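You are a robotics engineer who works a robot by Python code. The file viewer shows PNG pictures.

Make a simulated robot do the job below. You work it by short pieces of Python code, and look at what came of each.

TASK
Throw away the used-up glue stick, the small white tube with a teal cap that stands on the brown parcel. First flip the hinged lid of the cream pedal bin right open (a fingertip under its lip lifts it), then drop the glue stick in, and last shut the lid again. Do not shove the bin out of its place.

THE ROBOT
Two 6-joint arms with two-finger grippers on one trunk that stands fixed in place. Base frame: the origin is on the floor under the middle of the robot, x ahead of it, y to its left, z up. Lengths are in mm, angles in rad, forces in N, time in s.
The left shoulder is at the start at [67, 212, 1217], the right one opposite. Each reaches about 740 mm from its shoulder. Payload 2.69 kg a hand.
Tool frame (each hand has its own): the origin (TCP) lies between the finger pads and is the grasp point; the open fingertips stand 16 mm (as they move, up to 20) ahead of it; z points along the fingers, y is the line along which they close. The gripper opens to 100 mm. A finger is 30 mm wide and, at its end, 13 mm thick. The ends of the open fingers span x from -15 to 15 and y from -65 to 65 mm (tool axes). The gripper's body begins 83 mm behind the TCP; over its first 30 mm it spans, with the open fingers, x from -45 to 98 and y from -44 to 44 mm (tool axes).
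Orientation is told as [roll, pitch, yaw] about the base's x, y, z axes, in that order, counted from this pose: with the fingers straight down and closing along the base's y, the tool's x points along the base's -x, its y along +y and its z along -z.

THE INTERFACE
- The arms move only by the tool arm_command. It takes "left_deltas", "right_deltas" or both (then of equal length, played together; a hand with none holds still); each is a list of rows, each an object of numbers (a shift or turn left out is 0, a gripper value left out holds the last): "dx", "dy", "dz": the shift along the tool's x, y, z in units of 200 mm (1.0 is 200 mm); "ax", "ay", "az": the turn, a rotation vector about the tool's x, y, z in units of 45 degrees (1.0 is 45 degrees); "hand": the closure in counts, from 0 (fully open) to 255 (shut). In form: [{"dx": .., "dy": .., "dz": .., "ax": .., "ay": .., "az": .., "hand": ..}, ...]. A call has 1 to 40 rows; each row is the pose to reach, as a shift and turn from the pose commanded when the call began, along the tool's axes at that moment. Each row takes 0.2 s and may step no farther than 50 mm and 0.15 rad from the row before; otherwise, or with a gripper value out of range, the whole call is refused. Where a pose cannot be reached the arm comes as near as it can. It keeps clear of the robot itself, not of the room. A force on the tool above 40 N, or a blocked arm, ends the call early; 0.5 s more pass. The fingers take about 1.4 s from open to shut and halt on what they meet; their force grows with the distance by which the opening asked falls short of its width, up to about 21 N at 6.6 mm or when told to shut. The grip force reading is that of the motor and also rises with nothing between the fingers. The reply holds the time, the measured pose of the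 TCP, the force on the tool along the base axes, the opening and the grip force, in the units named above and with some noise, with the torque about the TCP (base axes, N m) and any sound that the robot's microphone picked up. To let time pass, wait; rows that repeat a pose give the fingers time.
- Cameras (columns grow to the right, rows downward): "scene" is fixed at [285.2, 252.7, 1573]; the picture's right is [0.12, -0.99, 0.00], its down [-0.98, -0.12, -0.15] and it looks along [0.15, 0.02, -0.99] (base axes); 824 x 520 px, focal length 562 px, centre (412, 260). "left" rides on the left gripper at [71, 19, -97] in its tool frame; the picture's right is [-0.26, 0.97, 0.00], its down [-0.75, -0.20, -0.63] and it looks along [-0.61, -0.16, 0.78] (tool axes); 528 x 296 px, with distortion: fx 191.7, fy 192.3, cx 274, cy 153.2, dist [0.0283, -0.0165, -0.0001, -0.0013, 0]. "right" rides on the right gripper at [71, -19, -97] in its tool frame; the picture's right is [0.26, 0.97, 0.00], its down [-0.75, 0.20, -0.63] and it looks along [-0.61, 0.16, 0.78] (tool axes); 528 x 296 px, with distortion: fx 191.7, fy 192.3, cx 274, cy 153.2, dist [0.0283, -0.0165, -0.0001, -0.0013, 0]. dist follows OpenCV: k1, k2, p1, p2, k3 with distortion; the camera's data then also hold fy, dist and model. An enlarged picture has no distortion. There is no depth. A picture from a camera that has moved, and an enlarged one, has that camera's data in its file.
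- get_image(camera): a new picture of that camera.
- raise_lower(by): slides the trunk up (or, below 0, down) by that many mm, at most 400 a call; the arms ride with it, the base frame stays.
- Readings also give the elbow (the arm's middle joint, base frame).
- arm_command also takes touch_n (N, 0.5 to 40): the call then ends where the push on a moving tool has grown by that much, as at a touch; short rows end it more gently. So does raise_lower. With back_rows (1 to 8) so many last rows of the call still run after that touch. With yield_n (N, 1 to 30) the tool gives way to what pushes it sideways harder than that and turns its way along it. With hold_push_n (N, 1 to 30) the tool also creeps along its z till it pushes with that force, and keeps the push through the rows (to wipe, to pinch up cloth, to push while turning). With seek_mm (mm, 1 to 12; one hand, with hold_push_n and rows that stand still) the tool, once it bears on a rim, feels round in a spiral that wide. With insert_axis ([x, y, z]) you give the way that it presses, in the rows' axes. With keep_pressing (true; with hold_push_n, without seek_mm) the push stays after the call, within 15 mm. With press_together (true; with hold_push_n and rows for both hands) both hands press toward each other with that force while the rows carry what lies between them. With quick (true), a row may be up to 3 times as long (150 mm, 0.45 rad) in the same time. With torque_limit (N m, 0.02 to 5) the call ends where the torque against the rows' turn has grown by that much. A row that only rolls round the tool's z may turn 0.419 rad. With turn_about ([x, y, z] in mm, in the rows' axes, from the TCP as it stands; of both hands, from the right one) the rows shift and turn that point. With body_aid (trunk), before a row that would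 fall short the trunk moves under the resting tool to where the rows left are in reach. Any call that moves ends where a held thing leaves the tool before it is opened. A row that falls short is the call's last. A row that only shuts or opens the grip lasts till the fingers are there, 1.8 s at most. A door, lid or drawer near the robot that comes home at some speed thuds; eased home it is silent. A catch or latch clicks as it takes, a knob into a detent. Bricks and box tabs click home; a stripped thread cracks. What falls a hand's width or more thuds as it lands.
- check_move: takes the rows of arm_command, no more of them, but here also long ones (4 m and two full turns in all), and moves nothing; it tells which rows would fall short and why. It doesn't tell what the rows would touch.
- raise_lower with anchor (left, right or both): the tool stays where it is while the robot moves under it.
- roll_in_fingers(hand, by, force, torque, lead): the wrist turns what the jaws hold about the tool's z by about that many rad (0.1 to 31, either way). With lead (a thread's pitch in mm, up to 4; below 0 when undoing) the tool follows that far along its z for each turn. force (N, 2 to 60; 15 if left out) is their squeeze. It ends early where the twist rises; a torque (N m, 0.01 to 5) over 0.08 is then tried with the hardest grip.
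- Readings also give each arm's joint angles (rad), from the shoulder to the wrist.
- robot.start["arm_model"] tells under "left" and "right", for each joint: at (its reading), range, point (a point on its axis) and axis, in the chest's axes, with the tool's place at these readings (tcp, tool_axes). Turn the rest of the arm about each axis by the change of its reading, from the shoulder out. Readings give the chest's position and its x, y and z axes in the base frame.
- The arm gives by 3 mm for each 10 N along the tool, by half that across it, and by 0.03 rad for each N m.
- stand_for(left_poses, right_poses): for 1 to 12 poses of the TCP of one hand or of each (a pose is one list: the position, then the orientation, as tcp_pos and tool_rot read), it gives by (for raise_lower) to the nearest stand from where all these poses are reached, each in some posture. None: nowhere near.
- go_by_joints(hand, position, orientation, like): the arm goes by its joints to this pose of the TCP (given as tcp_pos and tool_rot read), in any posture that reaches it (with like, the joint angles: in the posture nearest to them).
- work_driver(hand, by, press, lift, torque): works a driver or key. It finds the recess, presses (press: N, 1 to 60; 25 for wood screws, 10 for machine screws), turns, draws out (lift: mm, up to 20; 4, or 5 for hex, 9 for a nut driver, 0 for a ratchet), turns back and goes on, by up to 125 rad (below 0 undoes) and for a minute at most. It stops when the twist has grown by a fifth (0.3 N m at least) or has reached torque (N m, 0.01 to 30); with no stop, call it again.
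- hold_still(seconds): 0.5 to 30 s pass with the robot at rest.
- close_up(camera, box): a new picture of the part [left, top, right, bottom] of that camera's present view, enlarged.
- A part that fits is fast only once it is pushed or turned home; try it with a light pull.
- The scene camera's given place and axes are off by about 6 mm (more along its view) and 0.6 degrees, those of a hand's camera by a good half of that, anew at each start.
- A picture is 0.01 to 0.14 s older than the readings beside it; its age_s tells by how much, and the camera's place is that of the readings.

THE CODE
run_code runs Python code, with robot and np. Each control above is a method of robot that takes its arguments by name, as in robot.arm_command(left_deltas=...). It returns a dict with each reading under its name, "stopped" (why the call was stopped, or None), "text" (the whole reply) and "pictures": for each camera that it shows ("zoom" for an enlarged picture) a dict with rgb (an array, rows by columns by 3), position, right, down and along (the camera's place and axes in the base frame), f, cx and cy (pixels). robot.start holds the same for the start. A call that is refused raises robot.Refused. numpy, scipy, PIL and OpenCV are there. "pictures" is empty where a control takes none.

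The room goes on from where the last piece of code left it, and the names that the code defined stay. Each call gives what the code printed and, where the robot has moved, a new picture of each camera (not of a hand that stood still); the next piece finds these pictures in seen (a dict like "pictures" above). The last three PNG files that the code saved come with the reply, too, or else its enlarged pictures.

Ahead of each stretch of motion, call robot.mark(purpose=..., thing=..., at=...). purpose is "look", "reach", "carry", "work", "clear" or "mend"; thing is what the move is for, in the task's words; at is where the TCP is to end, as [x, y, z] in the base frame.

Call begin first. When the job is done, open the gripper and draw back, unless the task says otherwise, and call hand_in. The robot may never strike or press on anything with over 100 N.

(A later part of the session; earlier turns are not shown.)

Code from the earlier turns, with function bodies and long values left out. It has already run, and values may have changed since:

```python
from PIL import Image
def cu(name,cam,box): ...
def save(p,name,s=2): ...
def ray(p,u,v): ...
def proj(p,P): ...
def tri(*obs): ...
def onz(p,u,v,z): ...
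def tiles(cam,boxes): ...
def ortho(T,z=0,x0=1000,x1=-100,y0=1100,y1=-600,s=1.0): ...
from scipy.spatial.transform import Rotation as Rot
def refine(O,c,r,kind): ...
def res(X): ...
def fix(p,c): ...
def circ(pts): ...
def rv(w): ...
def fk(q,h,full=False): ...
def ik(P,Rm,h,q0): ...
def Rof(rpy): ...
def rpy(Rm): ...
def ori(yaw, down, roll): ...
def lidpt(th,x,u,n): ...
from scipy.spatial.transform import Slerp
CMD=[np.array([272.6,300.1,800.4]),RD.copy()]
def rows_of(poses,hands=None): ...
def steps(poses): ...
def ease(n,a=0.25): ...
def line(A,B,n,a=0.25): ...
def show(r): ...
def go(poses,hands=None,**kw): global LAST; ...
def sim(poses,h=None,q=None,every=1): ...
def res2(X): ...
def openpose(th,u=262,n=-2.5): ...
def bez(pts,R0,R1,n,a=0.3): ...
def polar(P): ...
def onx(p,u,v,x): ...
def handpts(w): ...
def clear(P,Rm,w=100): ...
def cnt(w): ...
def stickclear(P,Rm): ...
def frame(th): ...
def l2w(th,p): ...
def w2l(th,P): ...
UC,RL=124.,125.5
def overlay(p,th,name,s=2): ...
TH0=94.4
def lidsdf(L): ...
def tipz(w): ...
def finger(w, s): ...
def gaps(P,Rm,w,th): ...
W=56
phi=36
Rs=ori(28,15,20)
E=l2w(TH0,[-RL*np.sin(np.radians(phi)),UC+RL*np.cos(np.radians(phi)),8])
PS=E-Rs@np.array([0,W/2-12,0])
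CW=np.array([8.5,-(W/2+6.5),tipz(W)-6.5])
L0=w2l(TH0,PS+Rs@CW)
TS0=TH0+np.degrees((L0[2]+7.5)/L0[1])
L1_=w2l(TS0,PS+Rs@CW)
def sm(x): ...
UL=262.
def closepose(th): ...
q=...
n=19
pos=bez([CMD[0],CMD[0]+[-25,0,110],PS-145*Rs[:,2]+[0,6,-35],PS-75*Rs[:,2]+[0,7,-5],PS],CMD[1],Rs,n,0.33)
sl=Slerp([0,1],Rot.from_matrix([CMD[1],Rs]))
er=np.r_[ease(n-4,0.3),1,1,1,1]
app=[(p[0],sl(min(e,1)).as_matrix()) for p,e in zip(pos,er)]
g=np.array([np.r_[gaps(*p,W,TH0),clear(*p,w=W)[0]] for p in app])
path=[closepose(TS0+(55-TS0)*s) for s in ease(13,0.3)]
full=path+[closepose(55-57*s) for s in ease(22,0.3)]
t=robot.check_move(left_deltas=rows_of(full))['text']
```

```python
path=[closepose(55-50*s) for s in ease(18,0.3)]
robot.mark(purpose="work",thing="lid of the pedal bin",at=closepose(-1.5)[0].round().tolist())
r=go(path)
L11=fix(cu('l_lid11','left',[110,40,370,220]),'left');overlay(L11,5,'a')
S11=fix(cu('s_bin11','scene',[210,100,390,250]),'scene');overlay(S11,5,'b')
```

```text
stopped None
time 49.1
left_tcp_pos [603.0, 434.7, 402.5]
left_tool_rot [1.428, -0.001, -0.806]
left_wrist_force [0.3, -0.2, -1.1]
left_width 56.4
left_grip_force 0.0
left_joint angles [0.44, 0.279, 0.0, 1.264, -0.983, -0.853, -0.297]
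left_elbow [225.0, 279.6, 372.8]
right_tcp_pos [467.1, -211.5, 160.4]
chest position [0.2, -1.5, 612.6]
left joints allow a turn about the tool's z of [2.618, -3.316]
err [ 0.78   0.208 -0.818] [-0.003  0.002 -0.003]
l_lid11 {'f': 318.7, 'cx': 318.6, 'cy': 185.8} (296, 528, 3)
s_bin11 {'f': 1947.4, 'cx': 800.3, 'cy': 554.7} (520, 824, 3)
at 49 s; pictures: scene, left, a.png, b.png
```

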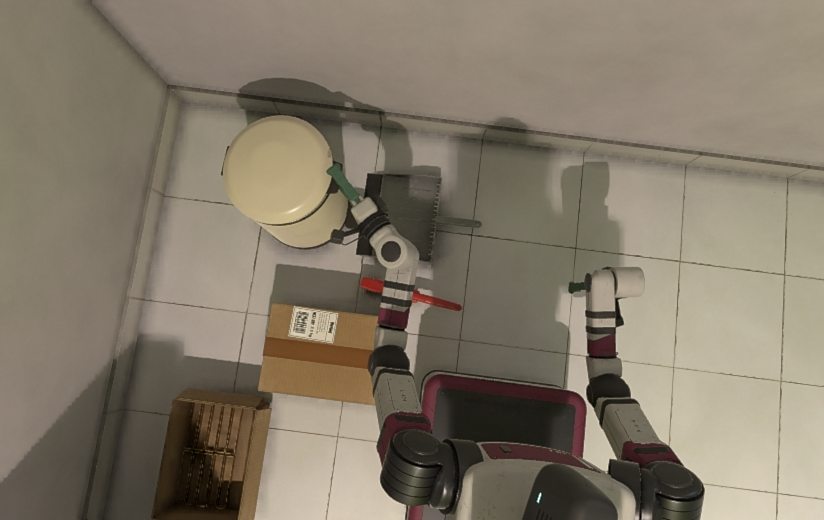

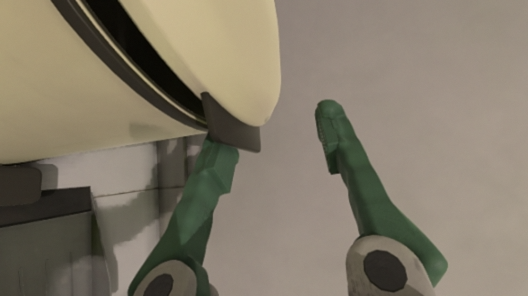

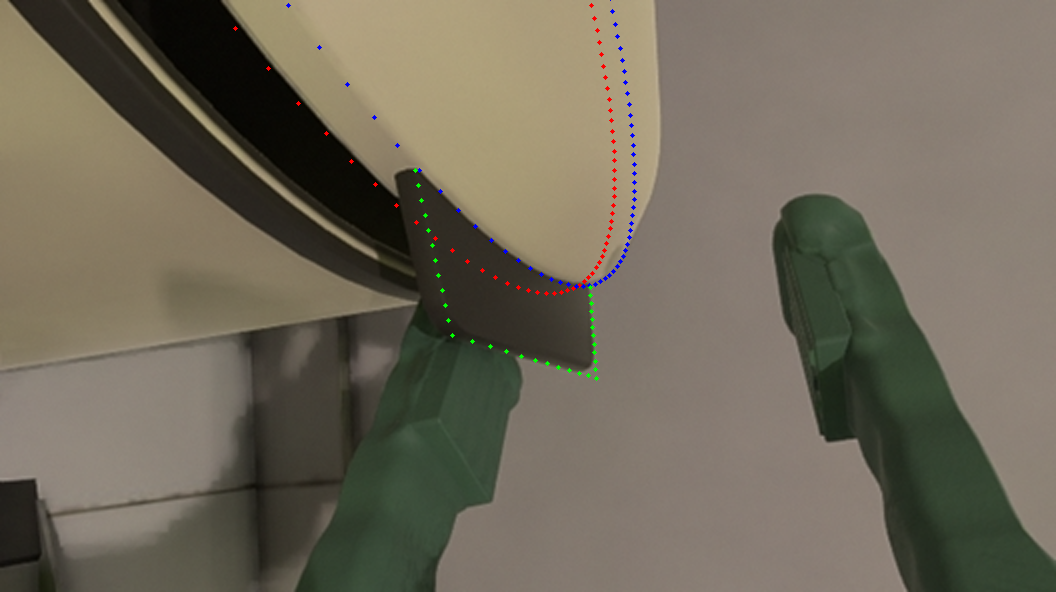

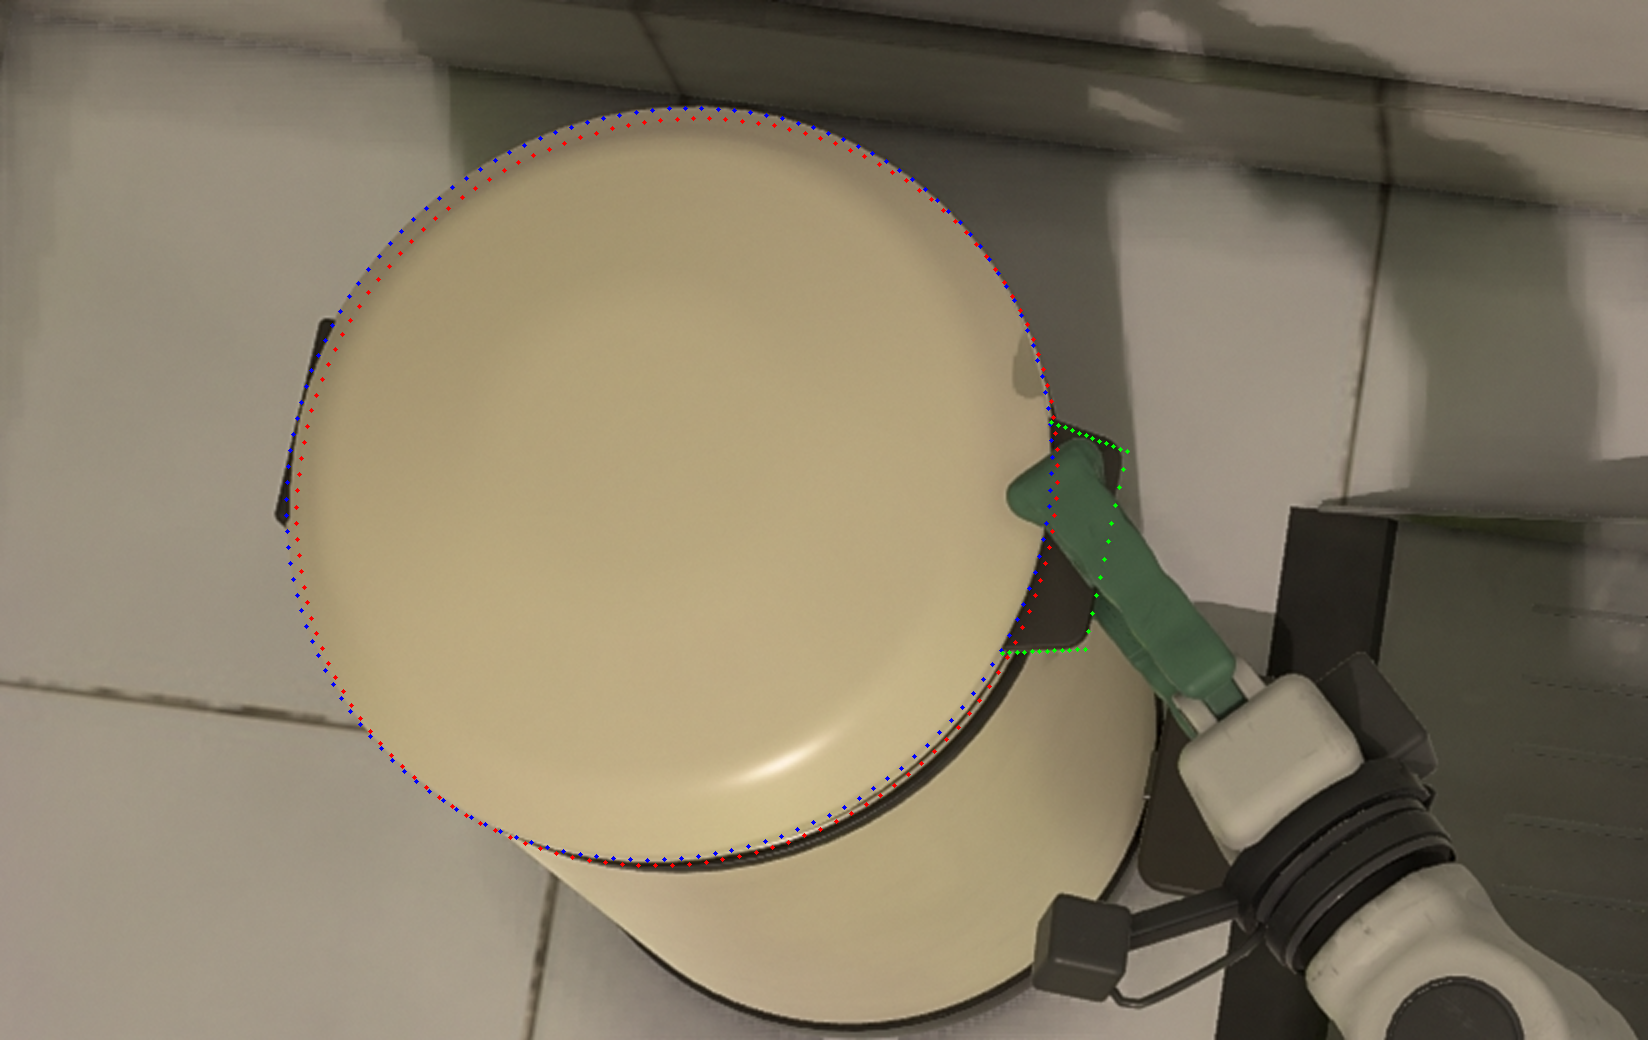

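```python
path=[closepose(t) for t in (4.5,3.6,2.6,1.8,1.1,0.6,0.1,-0.4,-1.0,-1.6)]
robot.mark(purpose="work",thing="lid of the pedal bin",at=path[-1][0].round().tolist())
r=go(path)
if not r['stopped'] and np.linalg.norm(r['left_wrist_force'])<3:
    END=np.array([515,345,400.])
    path=bez([CMD[0],CMD[0]+[-45,-50,0],END],CMD[1],ori(38,8,90),8)
    t=robot.check_move(left_deltas=rows_of(path))['text'];print(t);sim(path,every=3)
    if 'every row' in t:
        robot.mark(purpose="clear",thing="lid of the pedal bin",at=END.tolist())
        r=go(path,[cnt(w) for w in (60,68,78,88,96,100,100,100)])
L12=fix(cu('l_end','left',[120,0,340,130]),'left');save(L12,'a',2)
S12=fix(cu('s_end','scene',[220,108,356,228]),'scene');overlay(S12,0,'b')
```

```text
stopped None
time 51.4
left_tcp_pos [601.4, 434.9, 374.4]
left_tool_rot [1.43, 0.0, -0.805]
left_wrist_force [-0.5, -0.1, 0.1]
left_width 56.4
left_grip_force 0.0
left_joint angles [0.421, 0.271, 0.0, 1.161, -1.093, -0.792, -0.15]
left_elbow [219.5, 278.8, 368.4]
right_tcp_pos [467.1, -211.5, 160.4]
chest position [0.1, -1.6, 612.6]
left joints allow a turn about the tool's z of [2.793, -3.142]
err [-0.784  1.014  1.241] [-0.001  0.001 -0.002]
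every row is in reach
0 [599. 430. 373.] [ 0.41  0.26  0.    1.18 -1.1  -0.8  -0.16] 0.0 [[217.0, 276.0, 369.0], [452.0, 290.0, 402.0]]
3 [559. 387. 380.] [ 0.27  0.14  0.    1.48 -1.08 -0.83 -0.35] 0.0 [[176.0, 246.0, 345.0], [405.0, 254.0, 408.0]]
6 [518. 348. 398.] [ 0.15 -0.02  0.    1.74 -1.07 -0.84 -0.59] 0.0 [[141.0, 204.0, 332.0], [359.0, 222.0, 427.0]]
7 [515. 345. 400.] [ 0.14 -0.04  0.    1.77 -1.07 -0.83 -0.61] 0.0 [[139.0, 200.0, 332.0], [355.0, 220.0, 429.0]]
stopped None
time 53.3
left_tcp_pos [515.9, 343.5, 398.8]
left_tool_rot [1.428, 0.0, -0.91]
left_wrist_force [0.8, -0.5, -0.2]
left_width 99.7
left_grip_force 0.0
left_joint angles [0.147, -0.037, 0.0, 1.766, -1.063, -0.836, -0.616]
left_elbow [140.1, 198.4, 331.7]
right_tcp_pos [467.1, -211.4, 160.5]
chest position [-0.0, -1.6, 612.6]
left joints allow a turn about the tool's z of [2.269, -3.491]
err [ 0.9 -1.5 -1.2] [-0.002  0.003 -0.002]
l_end {'f': 442.8, 'cx': 363.2, 'cy': 348.7} (296, 528, 3)
s_end {'f': 2434.2, 'cx': 949.3, 'cy': 658.7} (520, 824, 3)
at 53 s; pictures: scene, left, a.png, b.png
```

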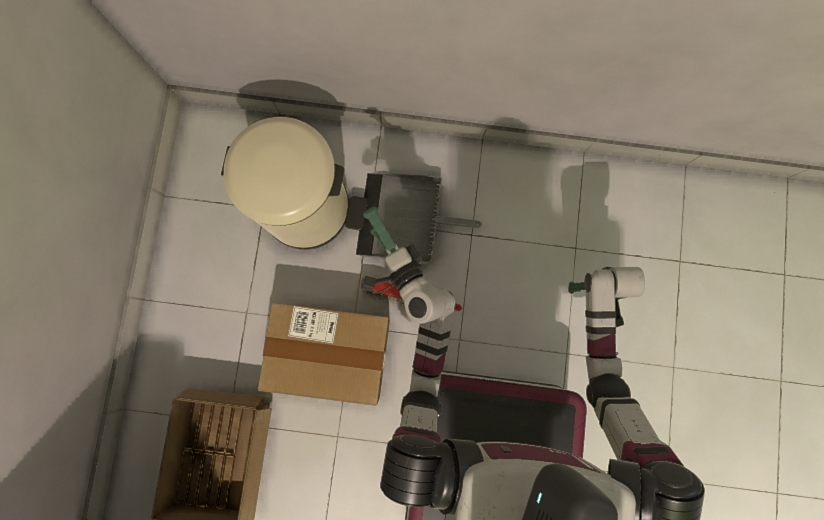

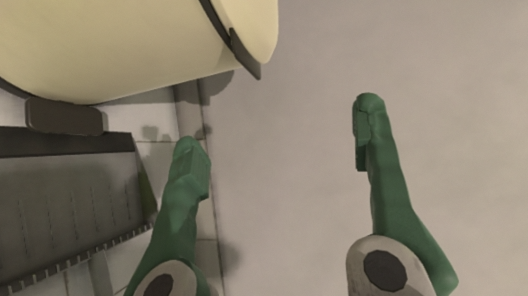

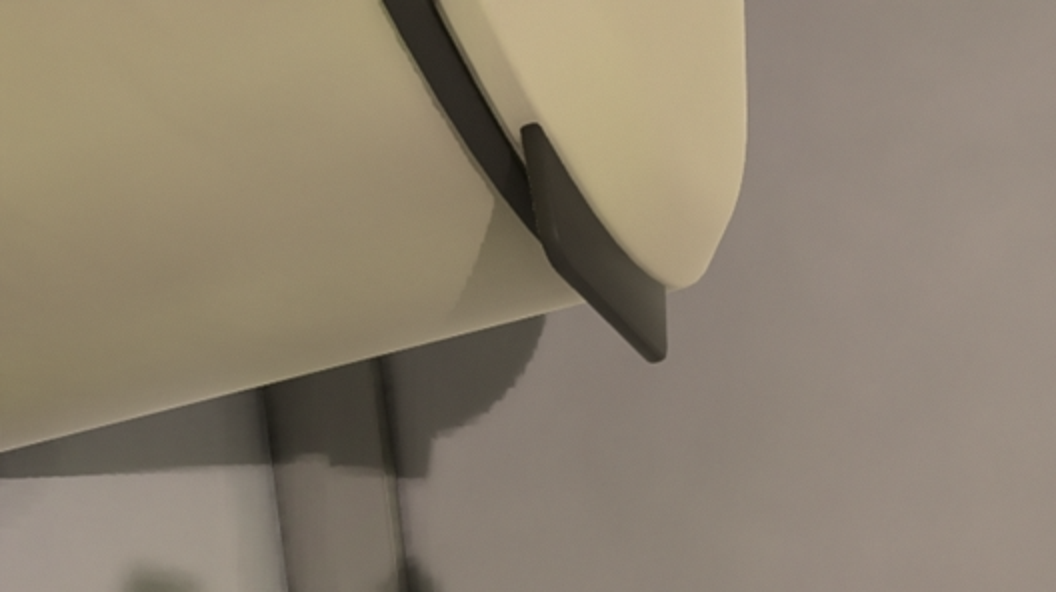

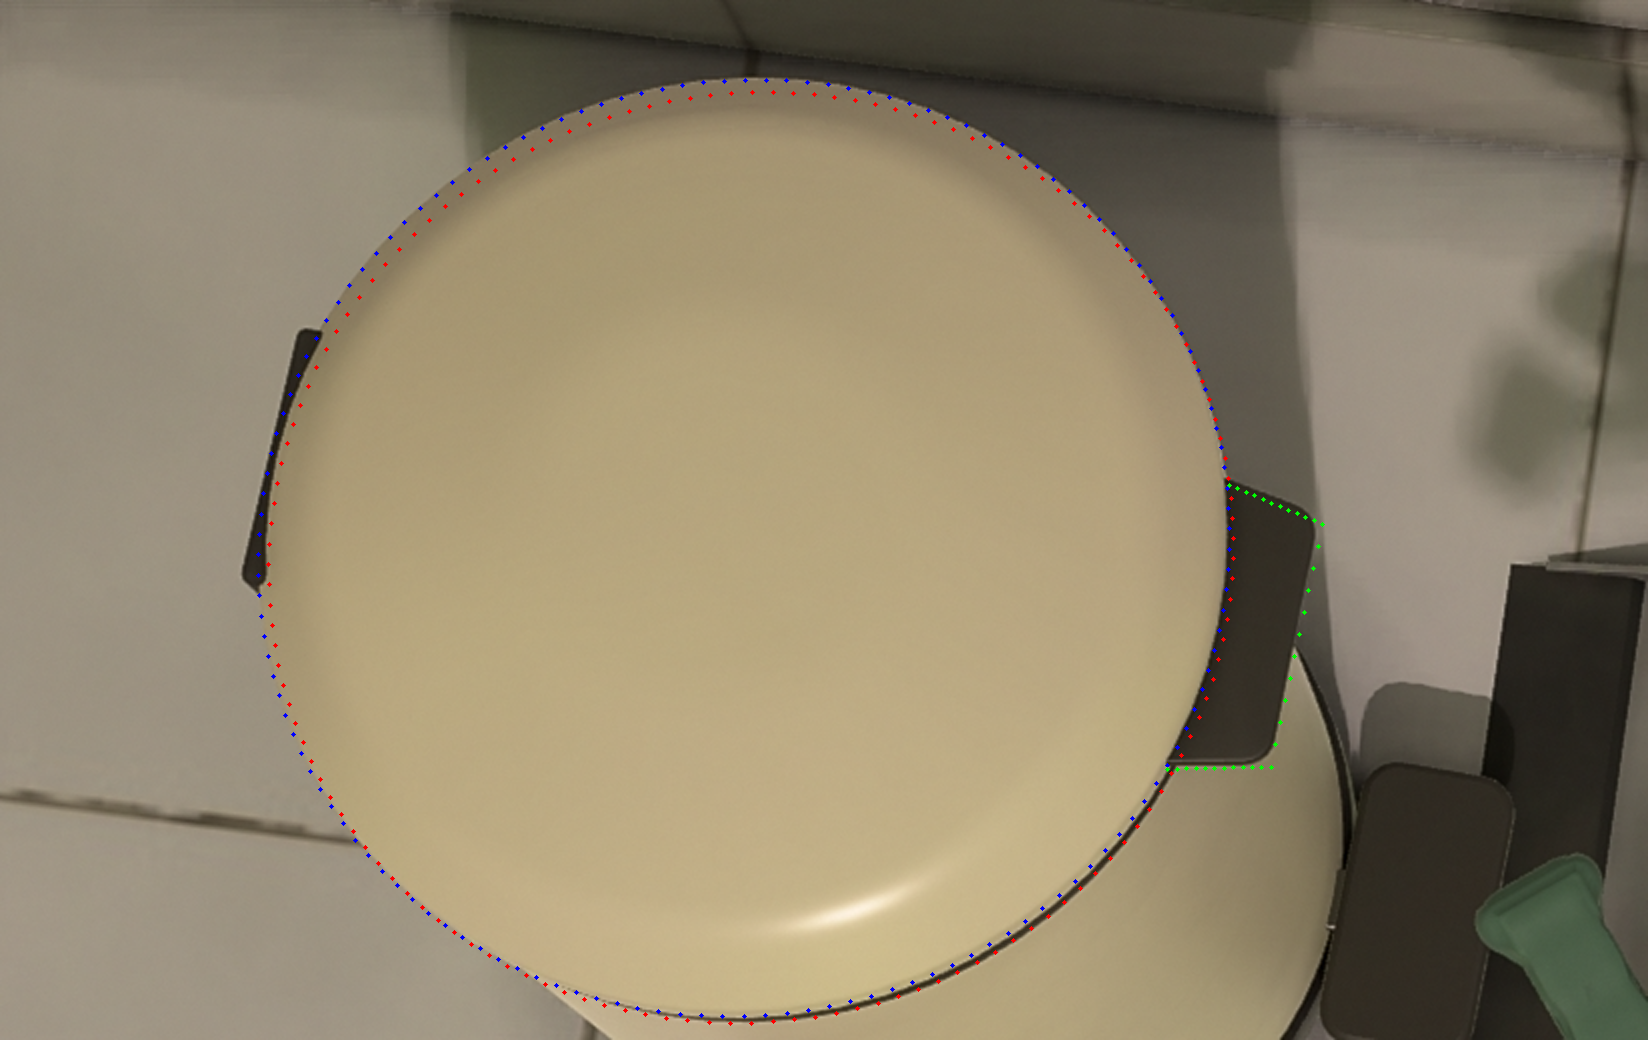

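Request:
hand_in()

```text
Handed in.
```

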